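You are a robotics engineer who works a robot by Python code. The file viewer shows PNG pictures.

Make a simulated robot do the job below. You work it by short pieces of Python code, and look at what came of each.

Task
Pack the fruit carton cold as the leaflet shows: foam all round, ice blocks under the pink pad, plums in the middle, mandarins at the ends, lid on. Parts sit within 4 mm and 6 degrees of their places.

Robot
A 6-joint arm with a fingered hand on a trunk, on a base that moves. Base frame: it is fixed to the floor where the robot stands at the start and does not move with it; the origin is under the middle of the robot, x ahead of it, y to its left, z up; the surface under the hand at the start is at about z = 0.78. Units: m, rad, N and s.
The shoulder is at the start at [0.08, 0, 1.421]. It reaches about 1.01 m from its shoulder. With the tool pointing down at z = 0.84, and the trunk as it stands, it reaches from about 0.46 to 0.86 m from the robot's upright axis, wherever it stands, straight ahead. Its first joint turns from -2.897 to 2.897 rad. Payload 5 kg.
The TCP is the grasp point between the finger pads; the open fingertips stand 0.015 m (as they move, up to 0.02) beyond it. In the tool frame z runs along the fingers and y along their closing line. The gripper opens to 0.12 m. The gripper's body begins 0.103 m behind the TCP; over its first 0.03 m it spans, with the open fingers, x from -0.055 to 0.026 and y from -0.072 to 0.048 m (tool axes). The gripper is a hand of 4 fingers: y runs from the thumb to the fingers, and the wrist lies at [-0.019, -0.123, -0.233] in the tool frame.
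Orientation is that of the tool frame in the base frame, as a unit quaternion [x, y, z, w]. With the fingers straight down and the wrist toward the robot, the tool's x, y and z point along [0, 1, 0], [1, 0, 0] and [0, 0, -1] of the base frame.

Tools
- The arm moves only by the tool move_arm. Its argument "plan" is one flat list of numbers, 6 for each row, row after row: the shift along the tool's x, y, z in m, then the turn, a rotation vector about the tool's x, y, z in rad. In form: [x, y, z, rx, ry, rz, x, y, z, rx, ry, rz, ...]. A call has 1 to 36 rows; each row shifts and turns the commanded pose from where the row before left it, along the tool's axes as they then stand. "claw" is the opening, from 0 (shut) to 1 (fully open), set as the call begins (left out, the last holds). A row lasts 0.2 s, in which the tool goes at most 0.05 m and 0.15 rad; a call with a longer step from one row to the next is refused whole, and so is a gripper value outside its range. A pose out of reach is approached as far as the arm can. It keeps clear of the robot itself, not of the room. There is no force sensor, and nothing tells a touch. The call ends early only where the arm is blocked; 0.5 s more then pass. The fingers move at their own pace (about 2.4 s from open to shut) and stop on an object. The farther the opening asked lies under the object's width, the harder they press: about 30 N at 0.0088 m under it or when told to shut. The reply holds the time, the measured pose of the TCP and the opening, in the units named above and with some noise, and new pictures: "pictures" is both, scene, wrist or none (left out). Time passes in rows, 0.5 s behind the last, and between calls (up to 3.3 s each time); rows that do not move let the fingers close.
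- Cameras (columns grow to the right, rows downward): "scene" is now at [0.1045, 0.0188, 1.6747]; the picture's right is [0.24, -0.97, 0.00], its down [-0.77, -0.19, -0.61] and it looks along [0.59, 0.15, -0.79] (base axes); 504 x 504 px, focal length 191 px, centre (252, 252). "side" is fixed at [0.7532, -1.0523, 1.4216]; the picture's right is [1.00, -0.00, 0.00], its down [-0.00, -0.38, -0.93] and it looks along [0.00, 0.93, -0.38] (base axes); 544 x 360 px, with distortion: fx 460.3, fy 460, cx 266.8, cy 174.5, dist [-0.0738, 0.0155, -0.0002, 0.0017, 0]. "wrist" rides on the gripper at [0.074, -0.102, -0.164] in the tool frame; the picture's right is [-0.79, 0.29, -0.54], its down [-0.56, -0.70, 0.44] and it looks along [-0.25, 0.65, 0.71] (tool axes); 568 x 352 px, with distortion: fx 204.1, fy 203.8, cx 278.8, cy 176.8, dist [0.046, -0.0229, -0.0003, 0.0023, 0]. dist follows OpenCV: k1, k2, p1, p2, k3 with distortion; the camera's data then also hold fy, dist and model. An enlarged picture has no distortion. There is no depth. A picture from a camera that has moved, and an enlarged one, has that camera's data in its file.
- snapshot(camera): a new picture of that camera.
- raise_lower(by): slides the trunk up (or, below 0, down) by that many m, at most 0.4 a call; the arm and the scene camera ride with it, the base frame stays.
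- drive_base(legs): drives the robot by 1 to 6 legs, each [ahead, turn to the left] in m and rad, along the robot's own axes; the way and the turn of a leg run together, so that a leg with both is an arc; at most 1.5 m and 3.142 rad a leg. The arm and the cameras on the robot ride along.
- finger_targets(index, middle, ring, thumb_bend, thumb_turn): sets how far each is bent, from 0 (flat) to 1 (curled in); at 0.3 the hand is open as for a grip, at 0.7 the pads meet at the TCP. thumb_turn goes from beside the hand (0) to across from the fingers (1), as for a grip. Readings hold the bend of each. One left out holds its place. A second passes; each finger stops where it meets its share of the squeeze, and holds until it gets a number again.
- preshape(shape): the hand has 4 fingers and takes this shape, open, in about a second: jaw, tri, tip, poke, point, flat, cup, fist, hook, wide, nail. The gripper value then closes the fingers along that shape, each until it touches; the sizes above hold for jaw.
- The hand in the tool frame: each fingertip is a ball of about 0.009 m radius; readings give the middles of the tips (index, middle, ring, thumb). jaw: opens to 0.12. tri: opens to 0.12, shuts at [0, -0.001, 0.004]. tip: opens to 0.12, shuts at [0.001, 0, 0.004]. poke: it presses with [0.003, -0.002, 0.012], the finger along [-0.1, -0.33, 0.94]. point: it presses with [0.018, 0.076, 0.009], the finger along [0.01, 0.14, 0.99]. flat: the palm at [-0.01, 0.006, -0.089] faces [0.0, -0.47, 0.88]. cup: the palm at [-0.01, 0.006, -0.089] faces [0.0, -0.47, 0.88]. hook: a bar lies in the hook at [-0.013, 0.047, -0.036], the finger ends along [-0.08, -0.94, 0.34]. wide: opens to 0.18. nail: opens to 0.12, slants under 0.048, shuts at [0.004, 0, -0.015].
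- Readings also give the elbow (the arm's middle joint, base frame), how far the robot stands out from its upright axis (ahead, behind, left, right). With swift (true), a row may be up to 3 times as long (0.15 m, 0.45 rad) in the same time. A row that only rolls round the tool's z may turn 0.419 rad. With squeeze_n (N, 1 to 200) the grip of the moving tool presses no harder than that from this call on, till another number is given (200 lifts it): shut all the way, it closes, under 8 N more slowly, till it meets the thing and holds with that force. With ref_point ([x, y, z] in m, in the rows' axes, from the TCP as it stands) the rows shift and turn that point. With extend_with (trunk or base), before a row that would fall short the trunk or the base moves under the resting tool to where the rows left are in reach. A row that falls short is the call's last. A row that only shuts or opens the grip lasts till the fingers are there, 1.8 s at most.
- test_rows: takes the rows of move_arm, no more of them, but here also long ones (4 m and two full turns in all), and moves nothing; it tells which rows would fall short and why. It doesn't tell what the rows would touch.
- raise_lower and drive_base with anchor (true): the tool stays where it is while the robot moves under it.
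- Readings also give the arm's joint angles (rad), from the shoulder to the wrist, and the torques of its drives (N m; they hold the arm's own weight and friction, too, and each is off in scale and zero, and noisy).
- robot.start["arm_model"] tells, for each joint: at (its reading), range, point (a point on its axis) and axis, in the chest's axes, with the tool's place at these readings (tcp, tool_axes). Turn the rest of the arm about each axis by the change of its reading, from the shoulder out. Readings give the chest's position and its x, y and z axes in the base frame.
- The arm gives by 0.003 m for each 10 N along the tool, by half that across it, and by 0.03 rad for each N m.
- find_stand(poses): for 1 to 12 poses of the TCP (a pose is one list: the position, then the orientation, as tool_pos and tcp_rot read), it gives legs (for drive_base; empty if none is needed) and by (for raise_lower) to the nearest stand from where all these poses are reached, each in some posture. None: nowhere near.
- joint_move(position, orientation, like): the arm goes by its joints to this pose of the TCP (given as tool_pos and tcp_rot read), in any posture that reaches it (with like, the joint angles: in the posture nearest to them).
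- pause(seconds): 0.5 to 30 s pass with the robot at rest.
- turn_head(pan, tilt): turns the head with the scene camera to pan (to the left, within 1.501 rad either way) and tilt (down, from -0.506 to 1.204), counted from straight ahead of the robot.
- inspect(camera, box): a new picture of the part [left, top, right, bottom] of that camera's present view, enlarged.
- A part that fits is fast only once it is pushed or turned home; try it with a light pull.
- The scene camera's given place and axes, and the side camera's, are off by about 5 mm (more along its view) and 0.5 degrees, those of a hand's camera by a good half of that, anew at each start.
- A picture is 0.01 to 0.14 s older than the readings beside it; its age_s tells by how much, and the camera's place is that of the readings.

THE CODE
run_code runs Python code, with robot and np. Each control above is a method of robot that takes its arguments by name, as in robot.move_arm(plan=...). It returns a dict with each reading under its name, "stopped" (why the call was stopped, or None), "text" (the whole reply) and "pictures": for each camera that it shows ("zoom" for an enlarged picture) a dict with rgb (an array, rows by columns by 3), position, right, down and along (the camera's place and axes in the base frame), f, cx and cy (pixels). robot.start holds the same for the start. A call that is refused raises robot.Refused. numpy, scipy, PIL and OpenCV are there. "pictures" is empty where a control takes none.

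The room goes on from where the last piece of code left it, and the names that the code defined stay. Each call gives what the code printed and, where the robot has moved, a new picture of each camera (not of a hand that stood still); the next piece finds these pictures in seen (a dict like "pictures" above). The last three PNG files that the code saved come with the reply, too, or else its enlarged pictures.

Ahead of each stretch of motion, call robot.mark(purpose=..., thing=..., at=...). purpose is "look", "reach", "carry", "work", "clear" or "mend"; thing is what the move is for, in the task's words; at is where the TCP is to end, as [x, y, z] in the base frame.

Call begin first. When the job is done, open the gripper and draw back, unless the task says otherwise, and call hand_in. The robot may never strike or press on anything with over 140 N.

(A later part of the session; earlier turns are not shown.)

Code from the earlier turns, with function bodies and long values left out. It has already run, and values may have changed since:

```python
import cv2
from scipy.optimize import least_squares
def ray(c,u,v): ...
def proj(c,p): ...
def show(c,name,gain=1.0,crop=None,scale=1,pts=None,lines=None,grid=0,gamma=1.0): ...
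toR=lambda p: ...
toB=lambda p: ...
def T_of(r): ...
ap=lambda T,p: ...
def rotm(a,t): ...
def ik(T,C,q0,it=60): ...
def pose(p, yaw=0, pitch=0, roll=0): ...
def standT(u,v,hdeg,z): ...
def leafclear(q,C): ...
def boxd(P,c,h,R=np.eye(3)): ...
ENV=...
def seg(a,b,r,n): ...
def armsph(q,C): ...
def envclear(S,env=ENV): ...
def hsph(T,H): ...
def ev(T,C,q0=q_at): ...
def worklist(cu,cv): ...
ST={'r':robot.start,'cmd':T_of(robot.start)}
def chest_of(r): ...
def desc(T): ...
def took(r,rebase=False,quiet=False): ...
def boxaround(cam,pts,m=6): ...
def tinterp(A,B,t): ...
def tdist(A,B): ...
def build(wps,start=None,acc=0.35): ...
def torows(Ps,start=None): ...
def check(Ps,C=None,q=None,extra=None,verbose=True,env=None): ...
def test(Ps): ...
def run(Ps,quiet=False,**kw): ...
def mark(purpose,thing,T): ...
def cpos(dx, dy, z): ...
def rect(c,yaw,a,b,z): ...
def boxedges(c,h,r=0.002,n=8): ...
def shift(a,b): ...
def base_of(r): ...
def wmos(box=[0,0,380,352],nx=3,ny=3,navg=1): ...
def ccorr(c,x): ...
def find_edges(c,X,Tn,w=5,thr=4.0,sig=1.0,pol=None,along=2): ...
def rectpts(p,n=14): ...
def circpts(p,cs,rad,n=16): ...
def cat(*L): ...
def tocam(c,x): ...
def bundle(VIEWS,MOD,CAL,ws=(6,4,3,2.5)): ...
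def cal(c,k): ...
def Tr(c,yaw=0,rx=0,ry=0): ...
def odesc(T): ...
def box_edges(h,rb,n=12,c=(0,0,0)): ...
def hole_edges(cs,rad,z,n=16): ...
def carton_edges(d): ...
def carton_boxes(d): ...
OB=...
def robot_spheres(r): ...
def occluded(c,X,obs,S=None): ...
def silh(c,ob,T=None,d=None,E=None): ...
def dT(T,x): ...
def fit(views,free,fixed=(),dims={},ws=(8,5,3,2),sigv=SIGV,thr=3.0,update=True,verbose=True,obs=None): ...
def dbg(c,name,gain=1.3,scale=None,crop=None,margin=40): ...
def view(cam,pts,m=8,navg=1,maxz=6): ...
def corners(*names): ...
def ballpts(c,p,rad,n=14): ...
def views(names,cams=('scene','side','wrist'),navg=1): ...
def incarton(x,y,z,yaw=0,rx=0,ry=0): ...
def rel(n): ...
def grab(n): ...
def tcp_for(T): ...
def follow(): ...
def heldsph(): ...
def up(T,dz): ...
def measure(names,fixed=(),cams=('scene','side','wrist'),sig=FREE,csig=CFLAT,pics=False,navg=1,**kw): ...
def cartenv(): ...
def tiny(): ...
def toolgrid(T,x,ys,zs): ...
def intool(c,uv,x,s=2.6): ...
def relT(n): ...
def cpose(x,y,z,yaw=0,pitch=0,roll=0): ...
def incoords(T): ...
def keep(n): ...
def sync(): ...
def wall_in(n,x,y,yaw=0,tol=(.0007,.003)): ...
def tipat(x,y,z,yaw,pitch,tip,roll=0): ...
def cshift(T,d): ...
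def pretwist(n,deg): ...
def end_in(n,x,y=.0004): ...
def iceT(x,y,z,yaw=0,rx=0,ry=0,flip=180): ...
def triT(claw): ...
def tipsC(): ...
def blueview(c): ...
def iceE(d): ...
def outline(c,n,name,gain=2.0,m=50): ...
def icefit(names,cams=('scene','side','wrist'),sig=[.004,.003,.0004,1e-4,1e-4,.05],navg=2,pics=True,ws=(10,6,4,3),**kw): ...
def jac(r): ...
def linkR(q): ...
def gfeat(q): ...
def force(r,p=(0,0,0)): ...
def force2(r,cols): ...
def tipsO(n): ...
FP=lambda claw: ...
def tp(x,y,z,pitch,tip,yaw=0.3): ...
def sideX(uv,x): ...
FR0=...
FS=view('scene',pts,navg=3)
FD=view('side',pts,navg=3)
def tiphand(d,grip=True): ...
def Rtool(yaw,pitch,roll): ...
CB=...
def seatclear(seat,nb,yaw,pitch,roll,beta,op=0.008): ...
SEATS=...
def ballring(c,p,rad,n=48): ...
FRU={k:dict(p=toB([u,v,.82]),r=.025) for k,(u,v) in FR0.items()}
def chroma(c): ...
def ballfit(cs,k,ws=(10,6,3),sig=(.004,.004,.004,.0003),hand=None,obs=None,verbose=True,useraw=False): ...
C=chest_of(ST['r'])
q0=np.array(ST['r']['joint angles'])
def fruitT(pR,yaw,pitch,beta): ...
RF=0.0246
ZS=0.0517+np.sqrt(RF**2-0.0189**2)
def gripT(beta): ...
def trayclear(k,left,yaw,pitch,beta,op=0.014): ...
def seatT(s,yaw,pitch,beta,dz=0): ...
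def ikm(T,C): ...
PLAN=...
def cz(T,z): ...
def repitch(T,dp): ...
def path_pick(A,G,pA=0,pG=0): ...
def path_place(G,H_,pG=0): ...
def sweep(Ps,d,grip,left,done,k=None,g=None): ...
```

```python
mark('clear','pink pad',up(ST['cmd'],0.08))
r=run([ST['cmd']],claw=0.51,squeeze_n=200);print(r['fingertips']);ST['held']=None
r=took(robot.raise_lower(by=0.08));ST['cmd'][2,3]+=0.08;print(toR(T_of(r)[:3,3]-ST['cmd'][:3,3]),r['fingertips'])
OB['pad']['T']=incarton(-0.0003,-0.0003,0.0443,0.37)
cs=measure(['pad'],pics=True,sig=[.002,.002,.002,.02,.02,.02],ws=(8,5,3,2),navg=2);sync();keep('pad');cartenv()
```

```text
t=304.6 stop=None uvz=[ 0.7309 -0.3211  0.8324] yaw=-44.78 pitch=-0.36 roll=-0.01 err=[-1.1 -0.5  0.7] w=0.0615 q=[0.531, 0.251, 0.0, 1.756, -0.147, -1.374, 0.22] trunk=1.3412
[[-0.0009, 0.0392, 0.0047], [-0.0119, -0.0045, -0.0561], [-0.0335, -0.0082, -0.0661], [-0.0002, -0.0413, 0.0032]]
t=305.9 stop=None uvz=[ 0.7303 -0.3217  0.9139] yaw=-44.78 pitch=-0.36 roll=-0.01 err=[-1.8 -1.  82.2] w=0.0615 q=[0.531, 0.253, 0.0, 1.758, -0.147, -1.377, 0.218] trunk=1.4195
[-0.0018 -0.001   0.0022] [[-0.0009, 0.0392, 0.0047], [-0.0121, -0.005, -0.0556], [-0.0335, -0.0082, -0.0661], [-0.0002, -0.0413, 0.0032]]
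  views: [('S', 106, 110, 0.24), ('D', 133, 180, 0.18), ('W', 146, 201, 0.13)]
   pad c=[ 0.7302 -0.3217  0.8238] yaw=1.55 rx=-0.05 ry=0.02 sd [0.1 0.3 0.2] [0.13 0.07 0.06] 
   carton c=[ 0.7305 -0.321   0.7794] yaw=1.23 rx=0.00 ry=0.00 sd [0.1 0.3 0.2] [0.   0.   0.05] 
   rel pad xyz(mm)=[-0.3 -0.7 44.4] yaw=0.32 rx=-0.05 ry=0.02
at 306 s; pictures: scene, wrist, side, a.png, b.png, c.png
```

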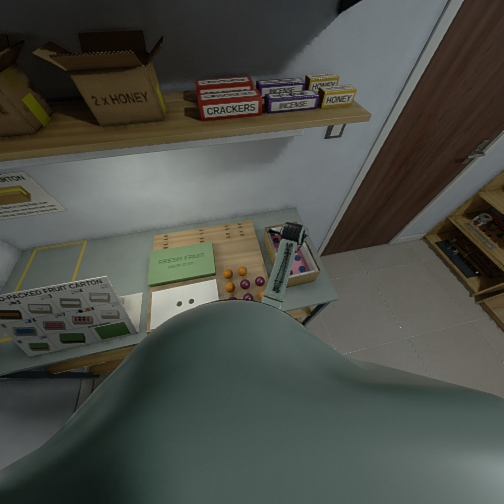

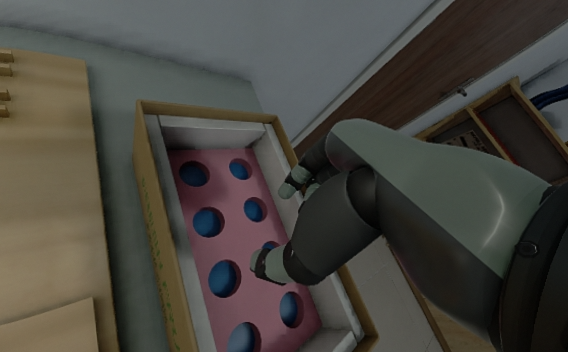

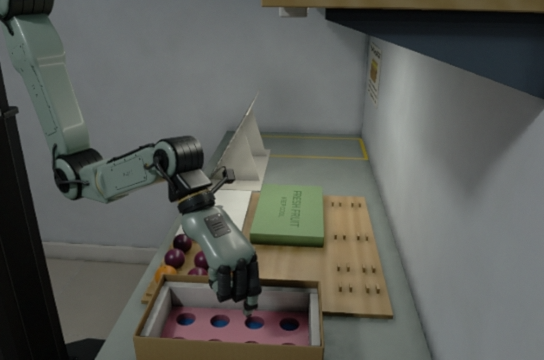

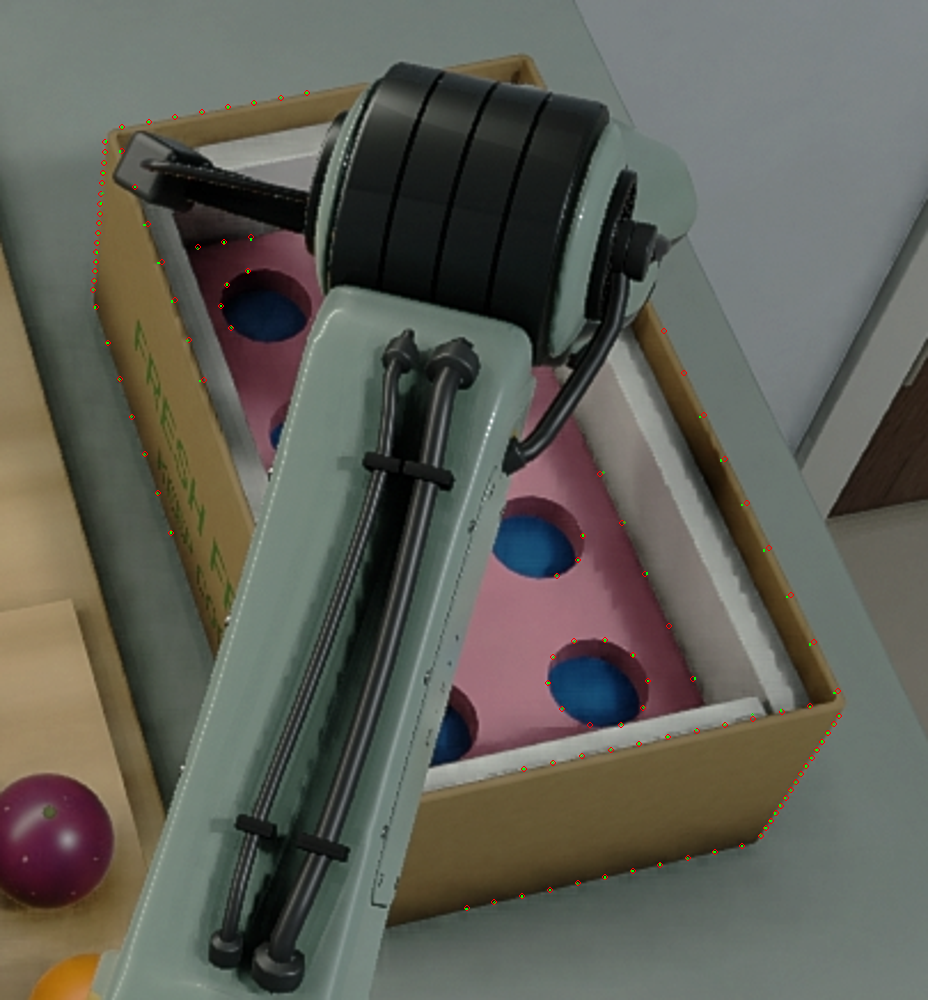

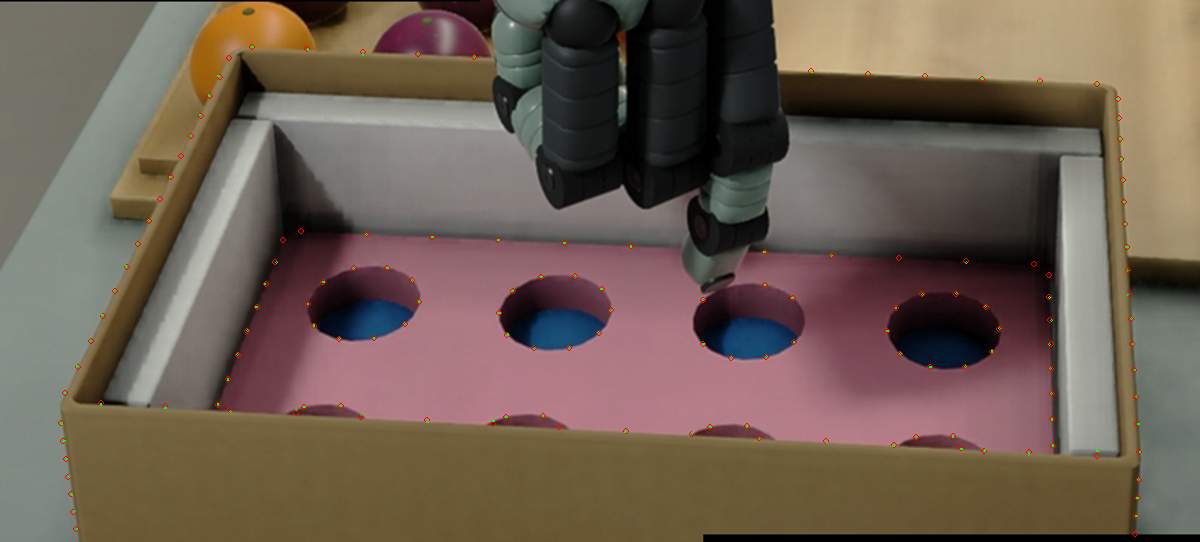

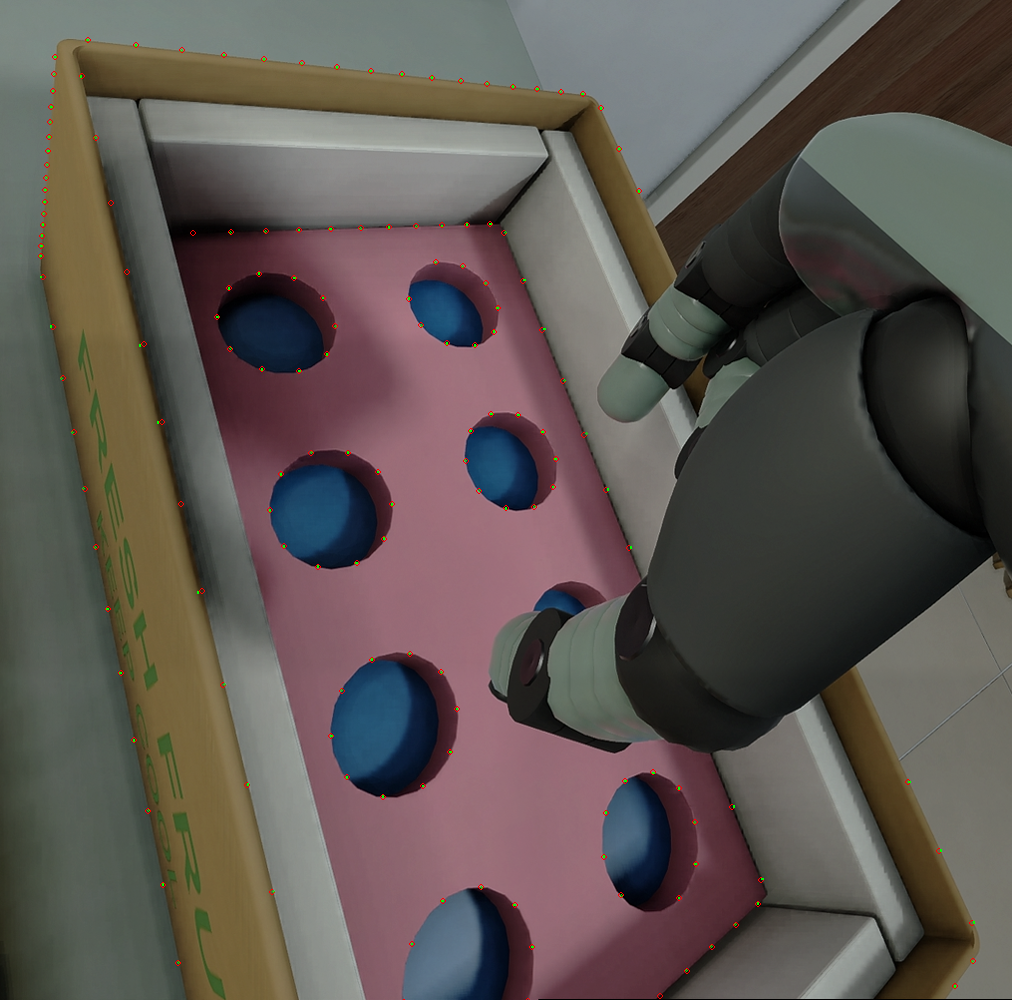

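```python
def hand_now():
    r=ST['r'];ft=np.array(r['fingertips']);S=tiphand(ft[0,1]-ft[3,1],False);S[:,3]*=1.12
    return np.r_[hsph(T_of(r),S),hsph(T_of(r),np.array(seg([-.005,-.035,-.11],[-.003,-.05,-.065],.021,4))),armsph(np.array(r['joint angles']),chest_of(r))]
robot_spheres_old=robot_spheres
def robot_spheres(r): return hand_now() if r.get('shape')=='tip' else robot_spheres_old(r)
def fviews(k,cams=('scene','side','wrist'),navg=2,m=0.034):
    p=FRU[k]['p'];pts=[p+m*np.array([a,b,c_]) for a in(-1,1) for b in(-1,1) for c_ in(-1,1)]
    return [view(c,pts,m=2,navg=navg) for c in cams]
def seatP(s,dz=0): return ap(OB['pad']['T'],[s[0],s[1],0.0073+np.sqrt(RF**2-0.0189**2)+dz])
def seatT(s,yaw,pitch,beta,dz=0):
    g,d=gripT(beta);T=cpose(0,0,0,yaw,pitch);T[:3,3]=seatP(s,dz)-T[:3,:3]@g;return T
LEFT=list(FRU);DONE=[]
for k in FRU:FRU[k]['p'][2]=0.8203;FRU[k]['r']=0.0244 if k[0]=='m' else 0.0242
def intip(k): 
    r=ST['r'];ft=np.array(r['fingertips']);mid=(ft[0]+ft[3])/2+[0,.0006,0];return ((ap(np.linalg.inv(T_of(r)),FRU[k]['p'])-mid)*1000).round(1)
k,sn,beta,pitch,yp,yq=PLAN[0]
ballfit(fviews(k,('scene','side')),k,sig=(.002,.002,.0005,.0002))
G=fruitT(toR(FRU[k]['p']),yp,pitch,beta);G[:3,3]-=toB([-0.001,0,0.0012])
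A=ST['cmd']
Ps=build([(tinterp(cz(A,0.945),cz(G,0.945),0.3),0.03,0.046),(cz(G,0.925),0.04,0.046),(up(G,0.035),0.015,0.03),(G,0,0.015)])
check(Ps,env={'table':ENV['table']});print(sweep([A]+Ps,0.080,False,LEFT,DONE,k));test(Ps)
mark('reach','plum',G)
r=run(Ps);print(r['fingertips'])
cs=fviews(k);ballfit(cs,k,sig=(.001,.001,.0005,.0002),ws=(6,3));print(intip(k))
for c,n in zip(cs,'abc'):
    if len(c['dbg'][1]):dbg(c,n+'.png',1.5,margin=90)
```

```text
p2 room [ 0.618  -0.1422  0.8204] carton [-108.6  181.1   41.1] r 24.12 sd [0.2 0.2 0.2 0.1] [(36, 0.3), (20, 0.57)]
rows=11 ikerr=0.0000 elbow=[1.79,2.25] wrist=-1.49 j7=[0.19,0.32] sh=-0.25 {}
{'wall': 28.6, 'tray': 9.9}
test: every row is in reach
fingertips at the last pose, as now bent (base frame): [[0.633, -0.227, 0.826], [0.588, -0.207, 0.885], [0.572, -0.221, 0.895], [0.57, -0.177, 0.824]]
t=308.6 stop=None uvz=[ 0.6184 -0.1413  0.8275] yaw=-33.32 pitch=-3.03 roll=-0.05 err=[-1.5  1.5 -0.8] w=0.0613 q=[0.262, -0.257, 0.0, 2.056, -0.218, -1.133, 0.333] trunk=1.419
[[-0.0009, 0.0392, 0.0047], [-0.0121, -0.005, -0.0556], [-0.0335, -0.0082, -0.0661], [-0.0002, -0.0413, 0.0032]]
p2 room [ 0.6189 -0.1418  0.8205] carton [-107.7  181.5   41.2] r 24.27 sd [0.2 0.3 0.4 0.1] [(0, None), (2, 0.25), (34, 0.32)]
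[0.4 0.8 3. ]
at 309 s; pictures: scene, wrist, side, b.png, c.png
```

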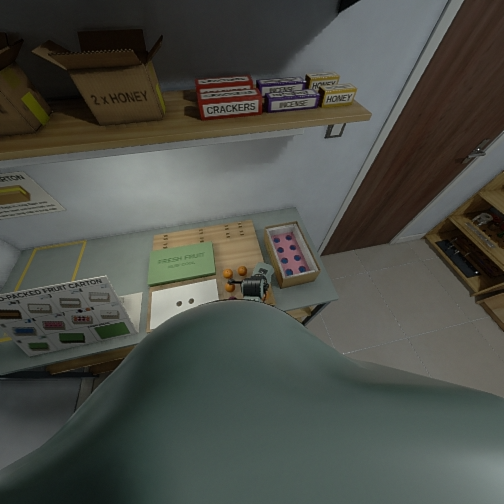

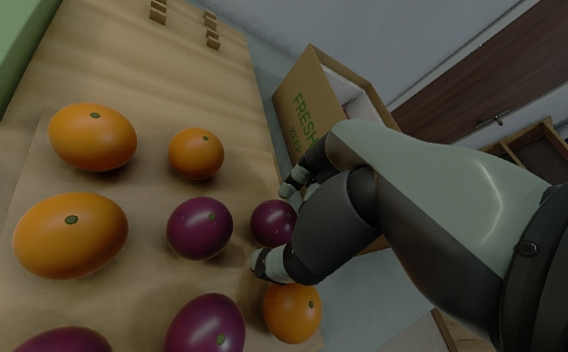

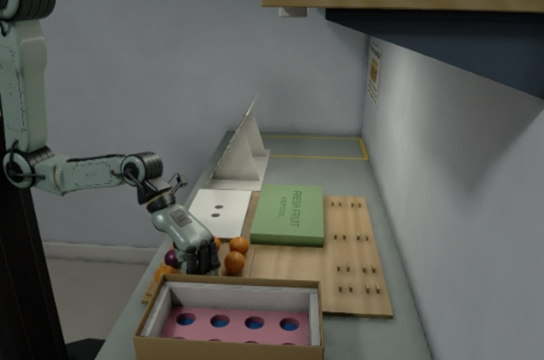

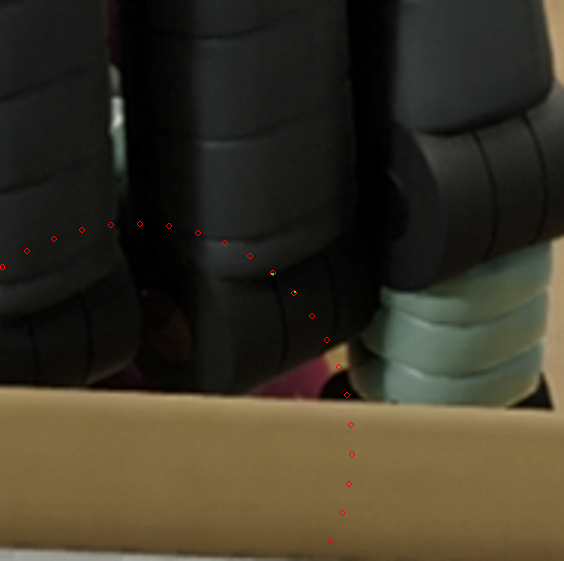

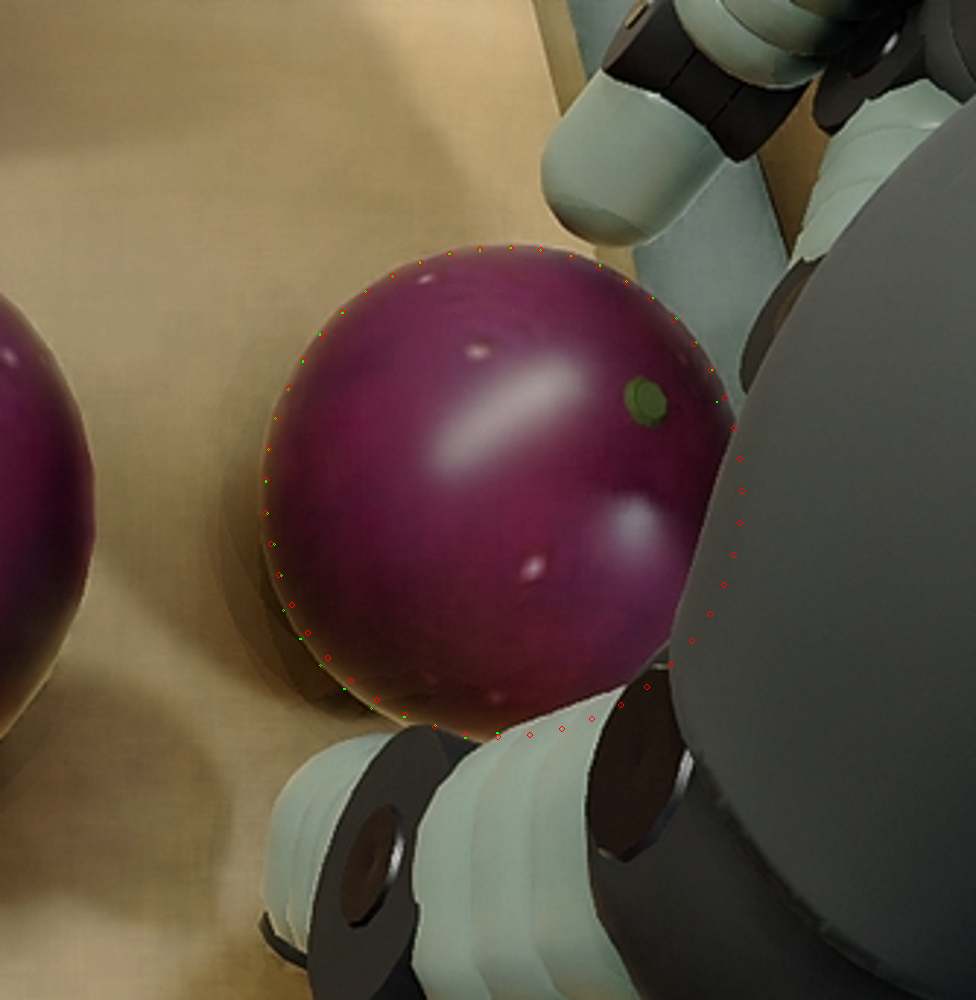

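```python
ballfit(cs,k,sig=(.001,.001,.0005,.0005),ws=(4,3,2),useraw=True)
def stem(c,k,verbose=True,R=0.018):
    f=FRU[k];p0=f['p']+[0,0,f['r']];uv=proj(c,p0);s=c['f']/((p0-c['position'])@c['along']);H,W=c['rgb'].shape[:2]
    a=cv2.GaussianBlur(c['rgb'].astype(np.float32),(0,0),max(.6,.0004*s));Y,X=np.mgrid[:H,:W];uc=proj(c,f['p']);sc_=c['f']/np.linalg.norm(f['p']-c['position'])
    d=np.stack([X-c['cx'],Y-c['cy'],np.full_like(X,c['f'],dtype=float)],-1)@np.array([c['right'],c['down'],c['along']]);d/=np.linalg.norm(d,axis=2,keepdims=True)
    v=f['p']-c['position'];b=d@v;miss=np.sqrt(np.maximum(v@v-b*b,0));m=(miss<f['r']*.985)&(np.hypot(X-uv[0],Y-uv[1])<R*s)
    g=(a[...,1]-.5*a[...,0]-.5*a[...,2])/(a.sum(2)+20)+ (a[...,1]-a[...,0])/(a.sum(2)+20)
    g[~m]=-9;j,i=np.unravel_index(g.argmax(),g.shape);base=np.median(g[m]);w=np.clip(g-(base+.6*(g[j,i]-base)),0,None)*(np.hypot(X-i,Y-j)<.004*s)
    u,vv=(w*X).sum()/w.sum(),(w*Y).sum()/w.sum();o,dd=ray(c,u,vv);bb=dd@v;rr=f['r']+.0005;h=rr**2-(v@v-bb*bb)
    n=(o+dd*(bb-np.sqrt(max(h,0)))-f['p'])/rr;n=OB['carton']['T'][:3,:3].T@n;t=np.degrees(np.arcsin(np.clip(n[:2],-1,1)))
    if verbose:print('   stem',k,c['kind'],'tilt x,y deg',t.round(1),'contrast',round(float(g[j,i]-base),2),'area mm2',round(float((w>0).sum()/s**2*1e6),1))
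    return t
stem(cs[2],k)
r=run([ST['cmd']],claw=0.25,squeeze_n=8);print(r['fingertips'],force(r))
cs=fviews(k,('wrist',));ballfit(cs,k,sig=(.001,.001,.0005,.0001),ws=(6,3,2),useraw=True);print(intip(k));stem(cs[0],k)
dbg(cs[0],'c.png',1.5,margin=150)
```

```text
p2 room [ 0.6188 -0.1418  0.8207] carton [-107.8  181.5   41.3] r 24.59 sd [0.2 0.4 0.4 0.1] [(0, None), (1, 0.39), (34, 0.26)]
   stem p2 W tilt x,y deg [-0.6  1. ] contrast 0.57 area mm2 11.5
t=309.9 stop=None uvz=[ 0.6185 -0.1413  0.8275] yaw=-33.32 pitch=-3.03 roll=-0.05 err=[-1.4  1.5 -0.8] w=0.0424 q=[0.262, -0.257, 0.0, 2.056, -0.218, -1.133, 0.333] trunk=1.4189
[[-0.0005, 0.0306, 0.0049], [-0.0108, -0.0043, -0.0619], [-0.033, -0.0087, -0.0712], [0.0001, -0.0322, 0.0022]] (array([ 0.3,  0.2, -0.5]), array([1.1, 0.6, 1.5]), array([ 0.1, -0.3,  0. ,  0.3,  0.4, -1.3]))
p2 room [ 0.6188 -0.1419  0.8205] carton [-107.9  181.4   41.1] r 24.53 sd [0.2 0.4 0.4 0.1] [(28, 0.25)]
[-0.2  0.3  3.5]
   stem p2 W tilt x,y deg [ 0.8 -0.3] contrast 0.58 area mm2 10.9
at 310 s; pictures: scene, wrist, side, c.png
```

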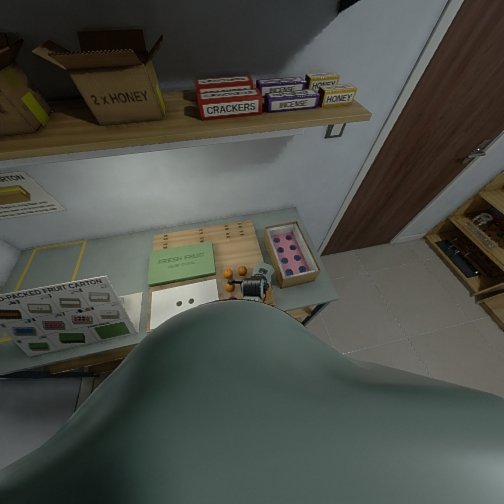

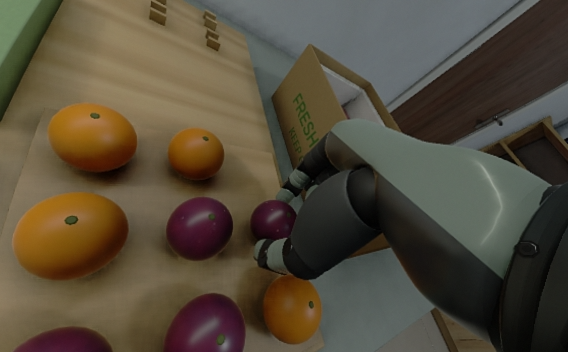

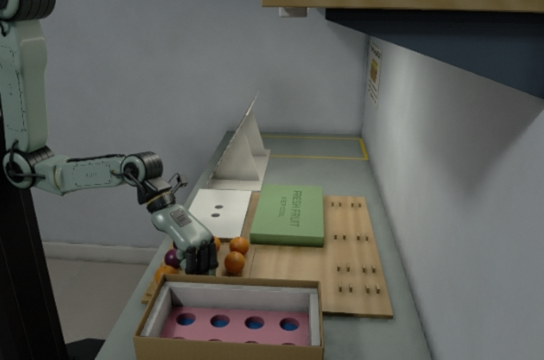

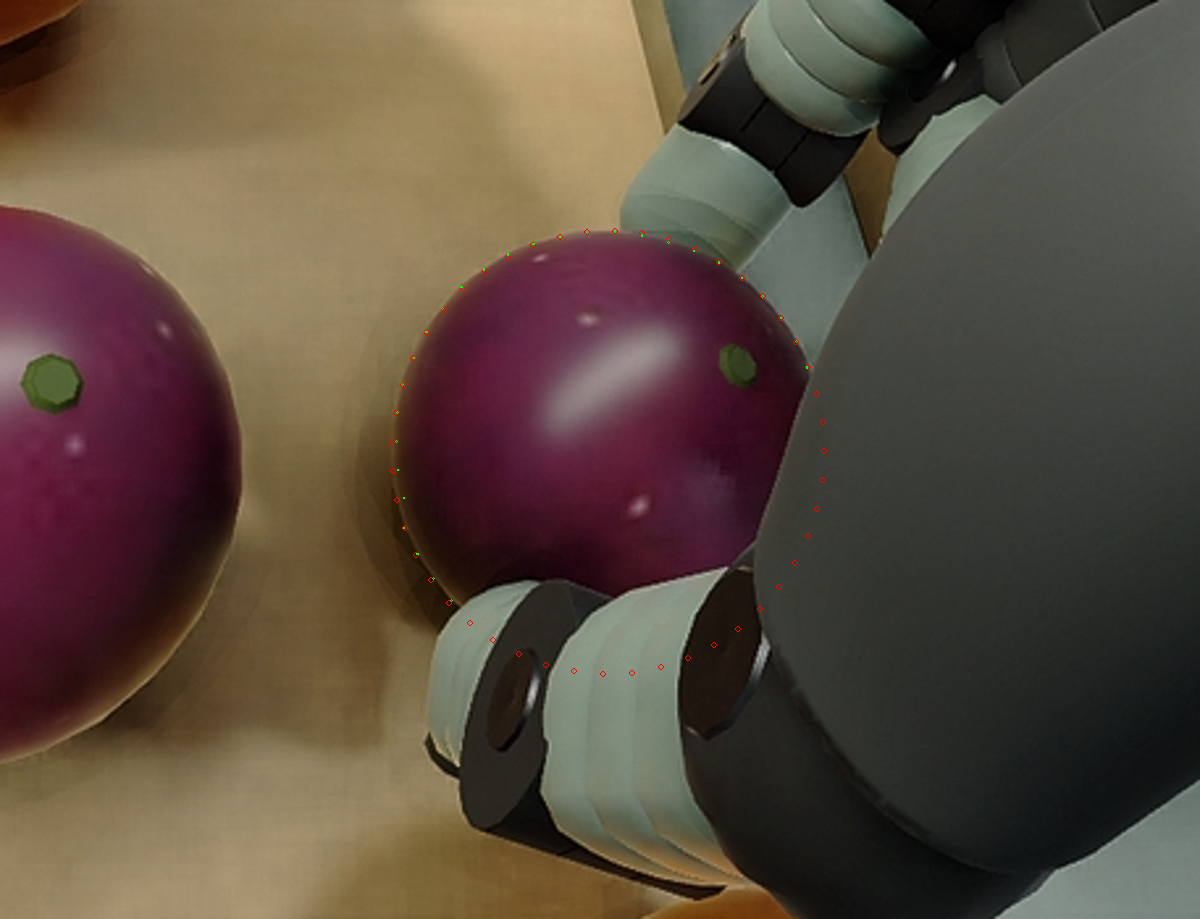

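```python
RF=0.0246
def hold(k): ST['g']=ap(np.linalg.inv(T_of(ST['r'])),FRU[k]['p'])
def carry(k,s,yq,pitch,dz=0.006,bias=(-0.0012,0,0.001),thing=None,go=True,ph=.4,zh=0.955):
    H_=cpose(0,0,0,yq,pitch);H_[:3,3]=seatP(s,dz)-H_[:3,:3]@ST['g']-toB(bias);G=ST['cmd']
    G2=cz(repitch(G,-ph*max(pitch,0)),0.94);H2=cz(repitch(H_,-ph*max(pitch,0)),zh)
    Ps=build([(up(G,0.04),0.015,0.025),(G2,0.035,0.046),(H2,0.035,0.046),(up(H_,0.035),0.015,0.03),(H_,0,0.015)])
    check(Ps,env={'table':ENV['table']});sw=sweep([G]+Ps,0.064,True,LEFT,DONE,k,ST['g']);print(sw)
    tx=robot.test_rows(plan=torows(Ps))['text'].split('\n')[0];print(tx)
    if not go or 'every row' not in tx or min(list(sw.values())+[9])<2:return False
    mark('carry',thing or('plum' if k[0]=='p' else 'mandarin'),up(H_,-dz))
    r=run(Ps);FRU[k]['p']=ap(T_of(r),ST['g']);return True
def seatcheck(k,s,pics=True,sig=(.001,.001,.001,.00005),navg=2,R=0.018):
    vs=views(['carton'],navg=1);vs[2]=view('wrist',[seatP(s)+0.085*np.array([a,b,0]) for a in(-1,1) for b in(-1,1)]+[seatP(s)+[0,0,.05]],navg=navg)
    B=np.array([np.r_[g['p'],g['r']+.001] for g in FRU.values()])
    for c in vs:c['S0']=c['S'];c['S']=np.r_[c['S'],B]
    cs=fit(vs,{'pad':[.001,.001,.0003,.002,.002,.005],'carton':[.001,.001,.0002,1e-5,1e-5,.005]},ws=(4,3,2),verbose=False);keep('pad');sync();cartenv()
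    for c in cs:c['S']=c['S0']
    ballfit(cs[2:],k,sig=sig,ws=(8,4,2.5),useraw=True,verbose=False)
    d=OB['carton']['T'][:3,:3].T@(FRU[k]['p']-seatP(s));print('   pad',rel('pad'),'| fruit - seat (mm)',(d*1000).round(1),'n',len(cs[2]['dbg'][1]))
    t=stem(cs[2],k,R=R)
    if pics:dbg(cs[2],'c.png',1.9,margin=170)
    ST['cs']=cs;return d
hold(k);FRU[k]['r']=0.0246
if carry(k,SEATS[sn],yq,pitch):
    d=seatcheck(k,SEATS[sn]);print(intip(k),ST['r']['fingertips'])
```

```text
rows=13 ikerr=0.0000 elbow=[1.60,2.29] wrist=-1.48 j7=[-0.25,0.31] sh=-0.25 {}
{'wall': 11.4, 'tray': 13.2}
every row is in reach
t=313.1 stop=None uvz=[ 0.7613 -0.2872  0.8591] yaw=-18.98 pitch=-3.06 roll=-0.33 err=[-1.9 -0.9  0.3] w=0.0431 q=[0.553, 0.23, 0.0, 1.613, 0.159, -1.161, -0.248] trunk=1.419
   pad xyz(mm)=[-0.3 -0.8 44.6] yaw=0.33 rx=-0.05 ry=0.02 | fruit - seat (mm) [-2.8 -1.2  3.8] n 26
   stem p2 W tilt x,y deg [ 1.5 -0.1] contrast 0.49 area mm2 9.5
[-1.8 -0.5  4.9] [[0.0005, 0.0285, 0.0045], [-0.0116, -0.0027, -0.0699], [-0.0333, -0.0051, -0.0785], [0.0001, -0.0322, 0.0022]]
at 313 s; pictures: scene, wrist, side, c.png
```

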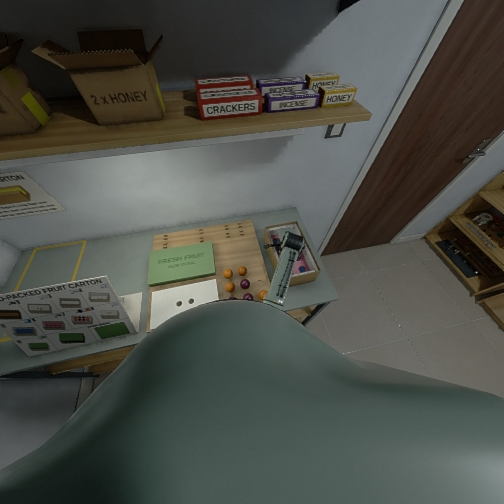

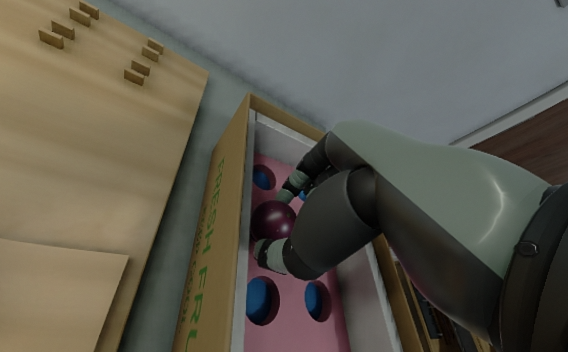

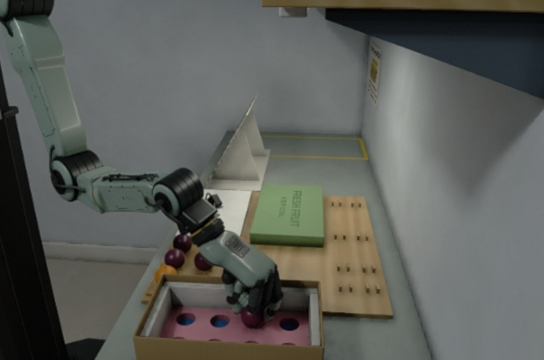

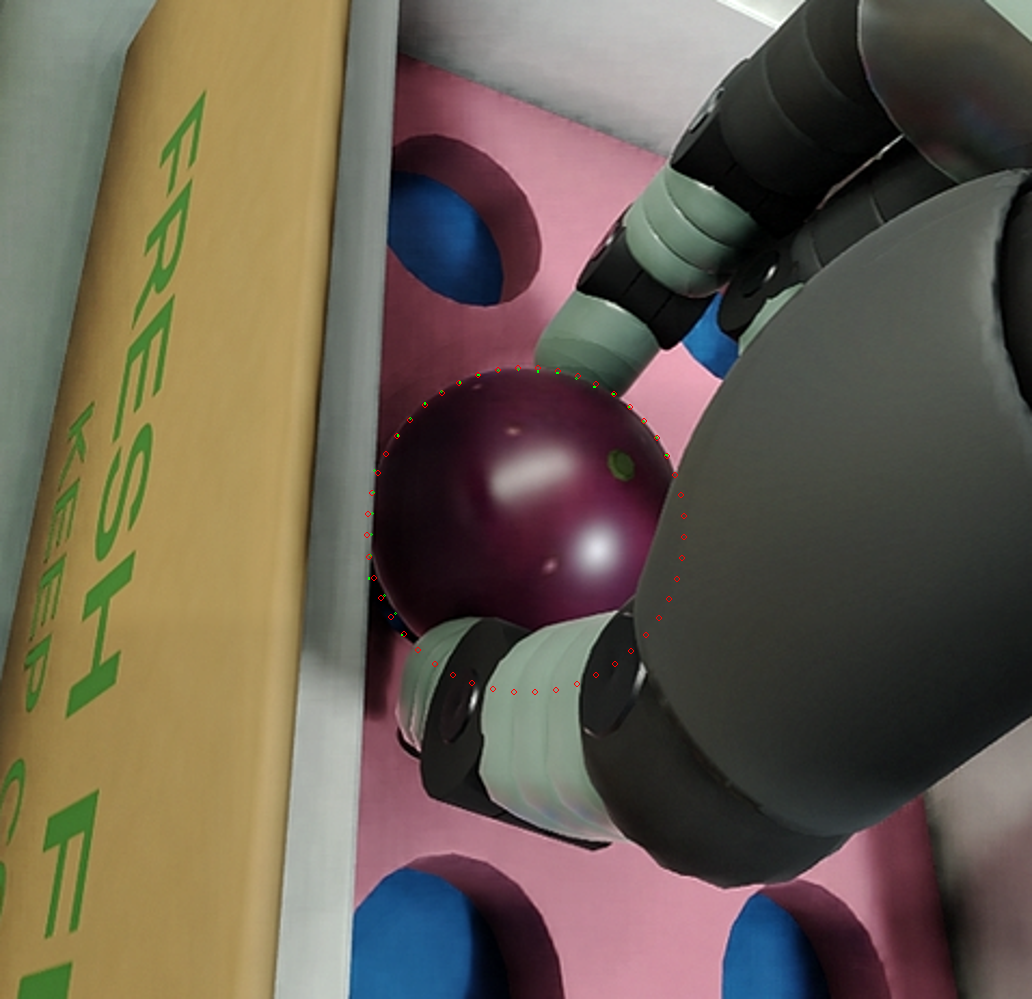

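```python
cs=ST['cs'];s=SEATS[sn]
FRU[k]['p']=ap(T_of(ST['r']),ST['g'])
print('by the hand reading',(OB['carton']['T'][:3,:3].T@(FRU[k]['p']-seatP(s))*1000).round(1))
ballfit(cs,k,sig=(.0015,.0015,.0015,.00005),ws=(6,4,2.5),useraw=True)
print((OB['carton']['T'][:3,:3].T@(FRU[k]['p']-seatP(s))*1000).round(1),intip(k))
for c,n in zip(cs,'abc'):
    if len(c['dbg'][1]):dbg(c,n+'.png',1.9,margin=60,scale=4 if n!='c' else 2)
```

```text
by the hand reading [-0.7 -0.8  5.2]
p2 room [ 0.7601 -0.2889  0.85  ] carton [30.2 31.6 70.7] r 24.57 sd [0.2 0.2 0.2 0. ] [(4, 0.94), (19, 1.3), (26, 0.46)]
[-2.2 -1.9  3.1] [-2.2  0.2  5.8]
at 313 s; pictures: a.png, b.png, c.png
```

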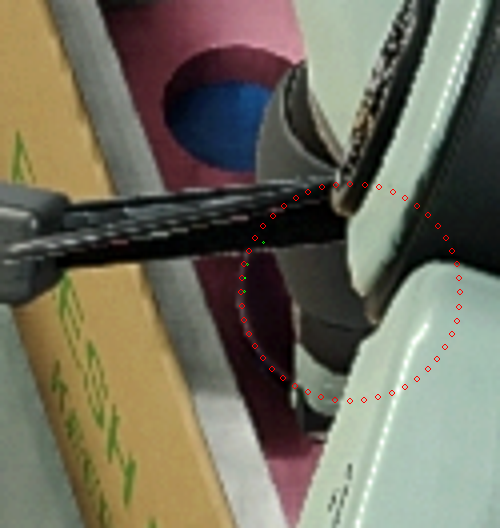

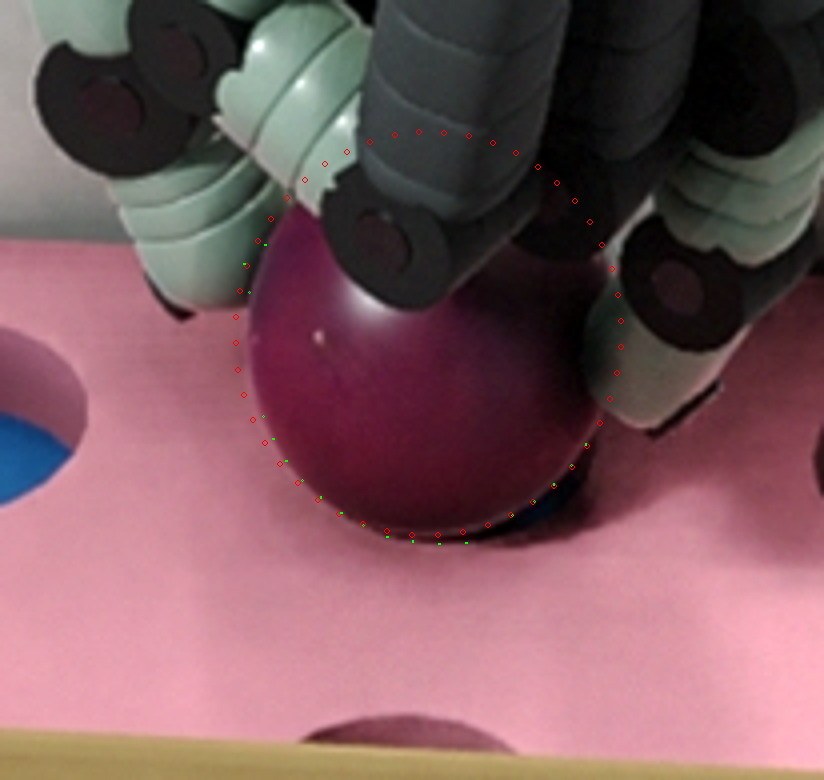

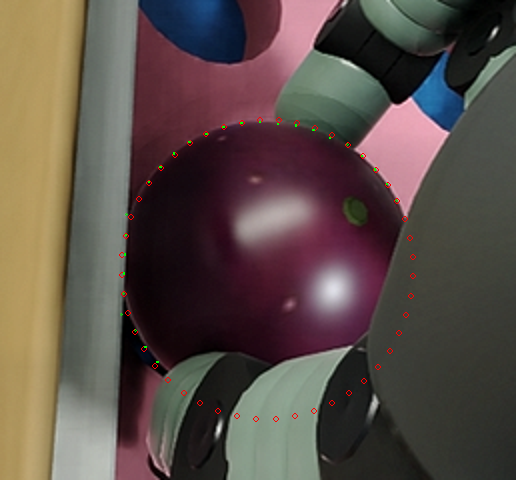

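```python
Dn=cshift(ST['cmd'],[0.0010,0.0010,-0.0046])
r=run([tinterp(ST['cmd'],Dn,.7),Dn]);FRU[k]['p']=ap(T_of(r),ST['g'])
def byhand(k,s): return (OB['carton']['T'][:3,:3].T@(ap(T_of(ST['r']),ST['g'])-seatP(s))*1000).round(1)
print(byhand(k,s),force(r),r['fingertips'])
cD=view('side',[seatP(s)+.04*np.array([a,b,c_]) for a in(-1,1) for b in(-1,1) for c_ in(-1,1)],m=2,navg=3)
show(cD,'b.png',1.8,scale=2,pts=ballring(cD,seatP(s),RF)[0])
cW=view('wrist',[seatP(s)+.04*np.array([a,b,c_]) for a in(-1,1) for b in(-1,1) for c_ in(-1,1)],m=2,navg=3)
show(cW,'c.png',1.8,scale=2,pts=ballring(cW,seatP(s),RF)[0]);stem(cW,k)
```

```text
t=313.6 stop=None uvz=[ 0.7619 -0.2861  0.8548] yaw=-18.88 pitch=-3.15 roll=-0.39 err=[-2.3 -0.9  0.6] w=0.0429 q=[0.55, 0.23, 0.0, 1.6, 0.157, -1.148, -0.246] trunk=1.419
[-0.1  0.3  0.9] (array([-0.6,  0.5,  0.9]), array([1. , 0.5, 1.3]), array([-1.3,  1.2, -0.2, -0.6, -0.4, -0.2])) [[0.0005, 0.0285, 0.0045], [-0.0116, -0.0027, -0.0699], [-0.0333, -0.0051, -0.0785], [0.0001, -0.0322, 0.0022]]
   stem p2 W tilt x,y deg [1.7 1. ] contrast 0.46 area mm2 9.4
at 314 s; pictures: scene, wrist, side, b.png, c.png
```

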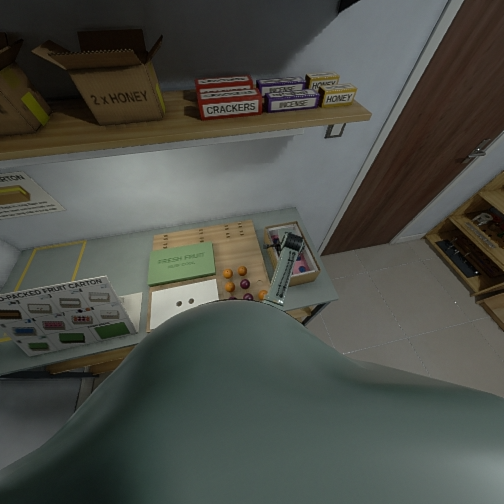

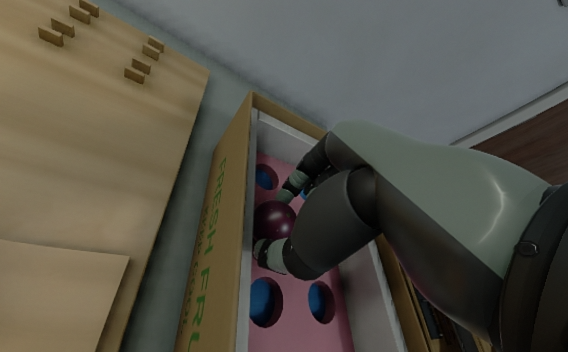

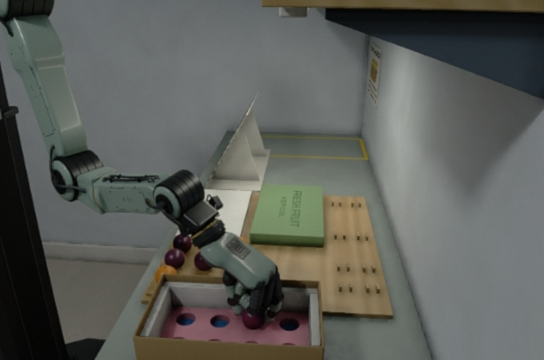

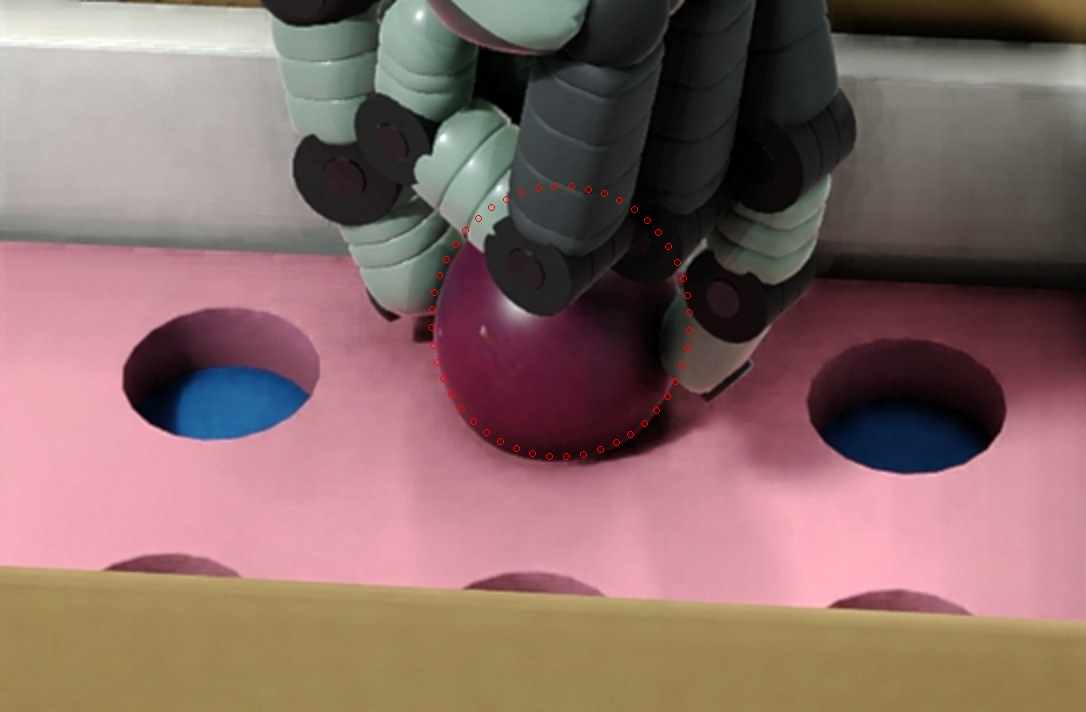

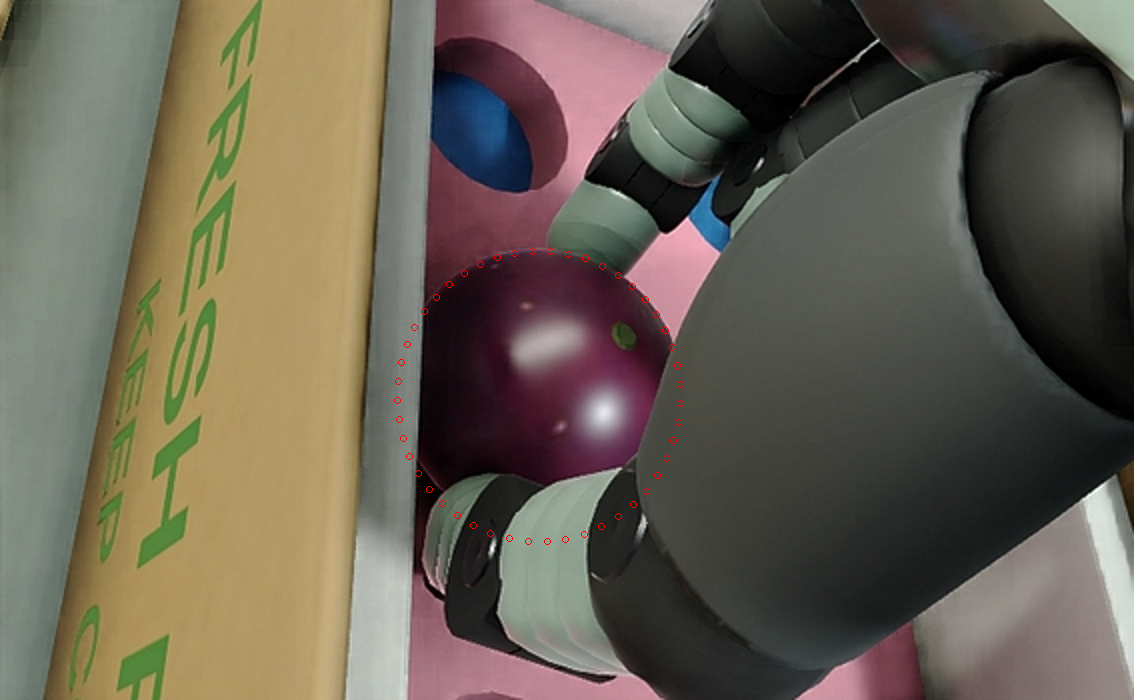

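```python
mark('clear','plum',ST['cmd'])
r=run([ST['cmd']],claw=0.49);print(r['fingertips'])
FRU[k]['p']=seatP(s)
cD=view('side',[seatP(s)+.04*np.array([a,b,c_]) for a in(-1,1) for b in(-1,1) for c_ in(-1,1)],m=2,navg=3)
show(cD,'b.png',1.8,scale=2,pts=ballring(cD,seatP(s),RF)[0])
cW=view('wrist',[seatP(s)+.04*np.array([a,b,c_]) for a in(-1,1) for b in(-1,1) for c_ in(-1,1)],m=2,navg=3)
show(cW,'c.png',1.8,scale=2,pts=ballring(cW,seatP(s),RF)[0]);stem(cW,k)
```

```text
t=315.1 stop=None uvz=[ 0.7619 -0.2862  0.8547] yaw=-18.88 pitch=-3.15 roll=-0.39 err=[-2.3 -1.   0.5] w=0.0586 q=[0.55, 0.23, 0.0, 1.6, 0.157, -1.147, -0.246] trunk=1.419
[[0.0001, 0.0373, 0.0044], [-0.0105, -0.0053, -0.0561], [-0.0327, -0.0088, -0.0665], [-0.0002, -0.0392, 0.0031]]
   stem p2 W tilt x,y deg [ 6.  -2.9] contrast 0.5 area mm2 10.8
at 315 s; pictures: scene, wrist, side, b.png, c.png
```

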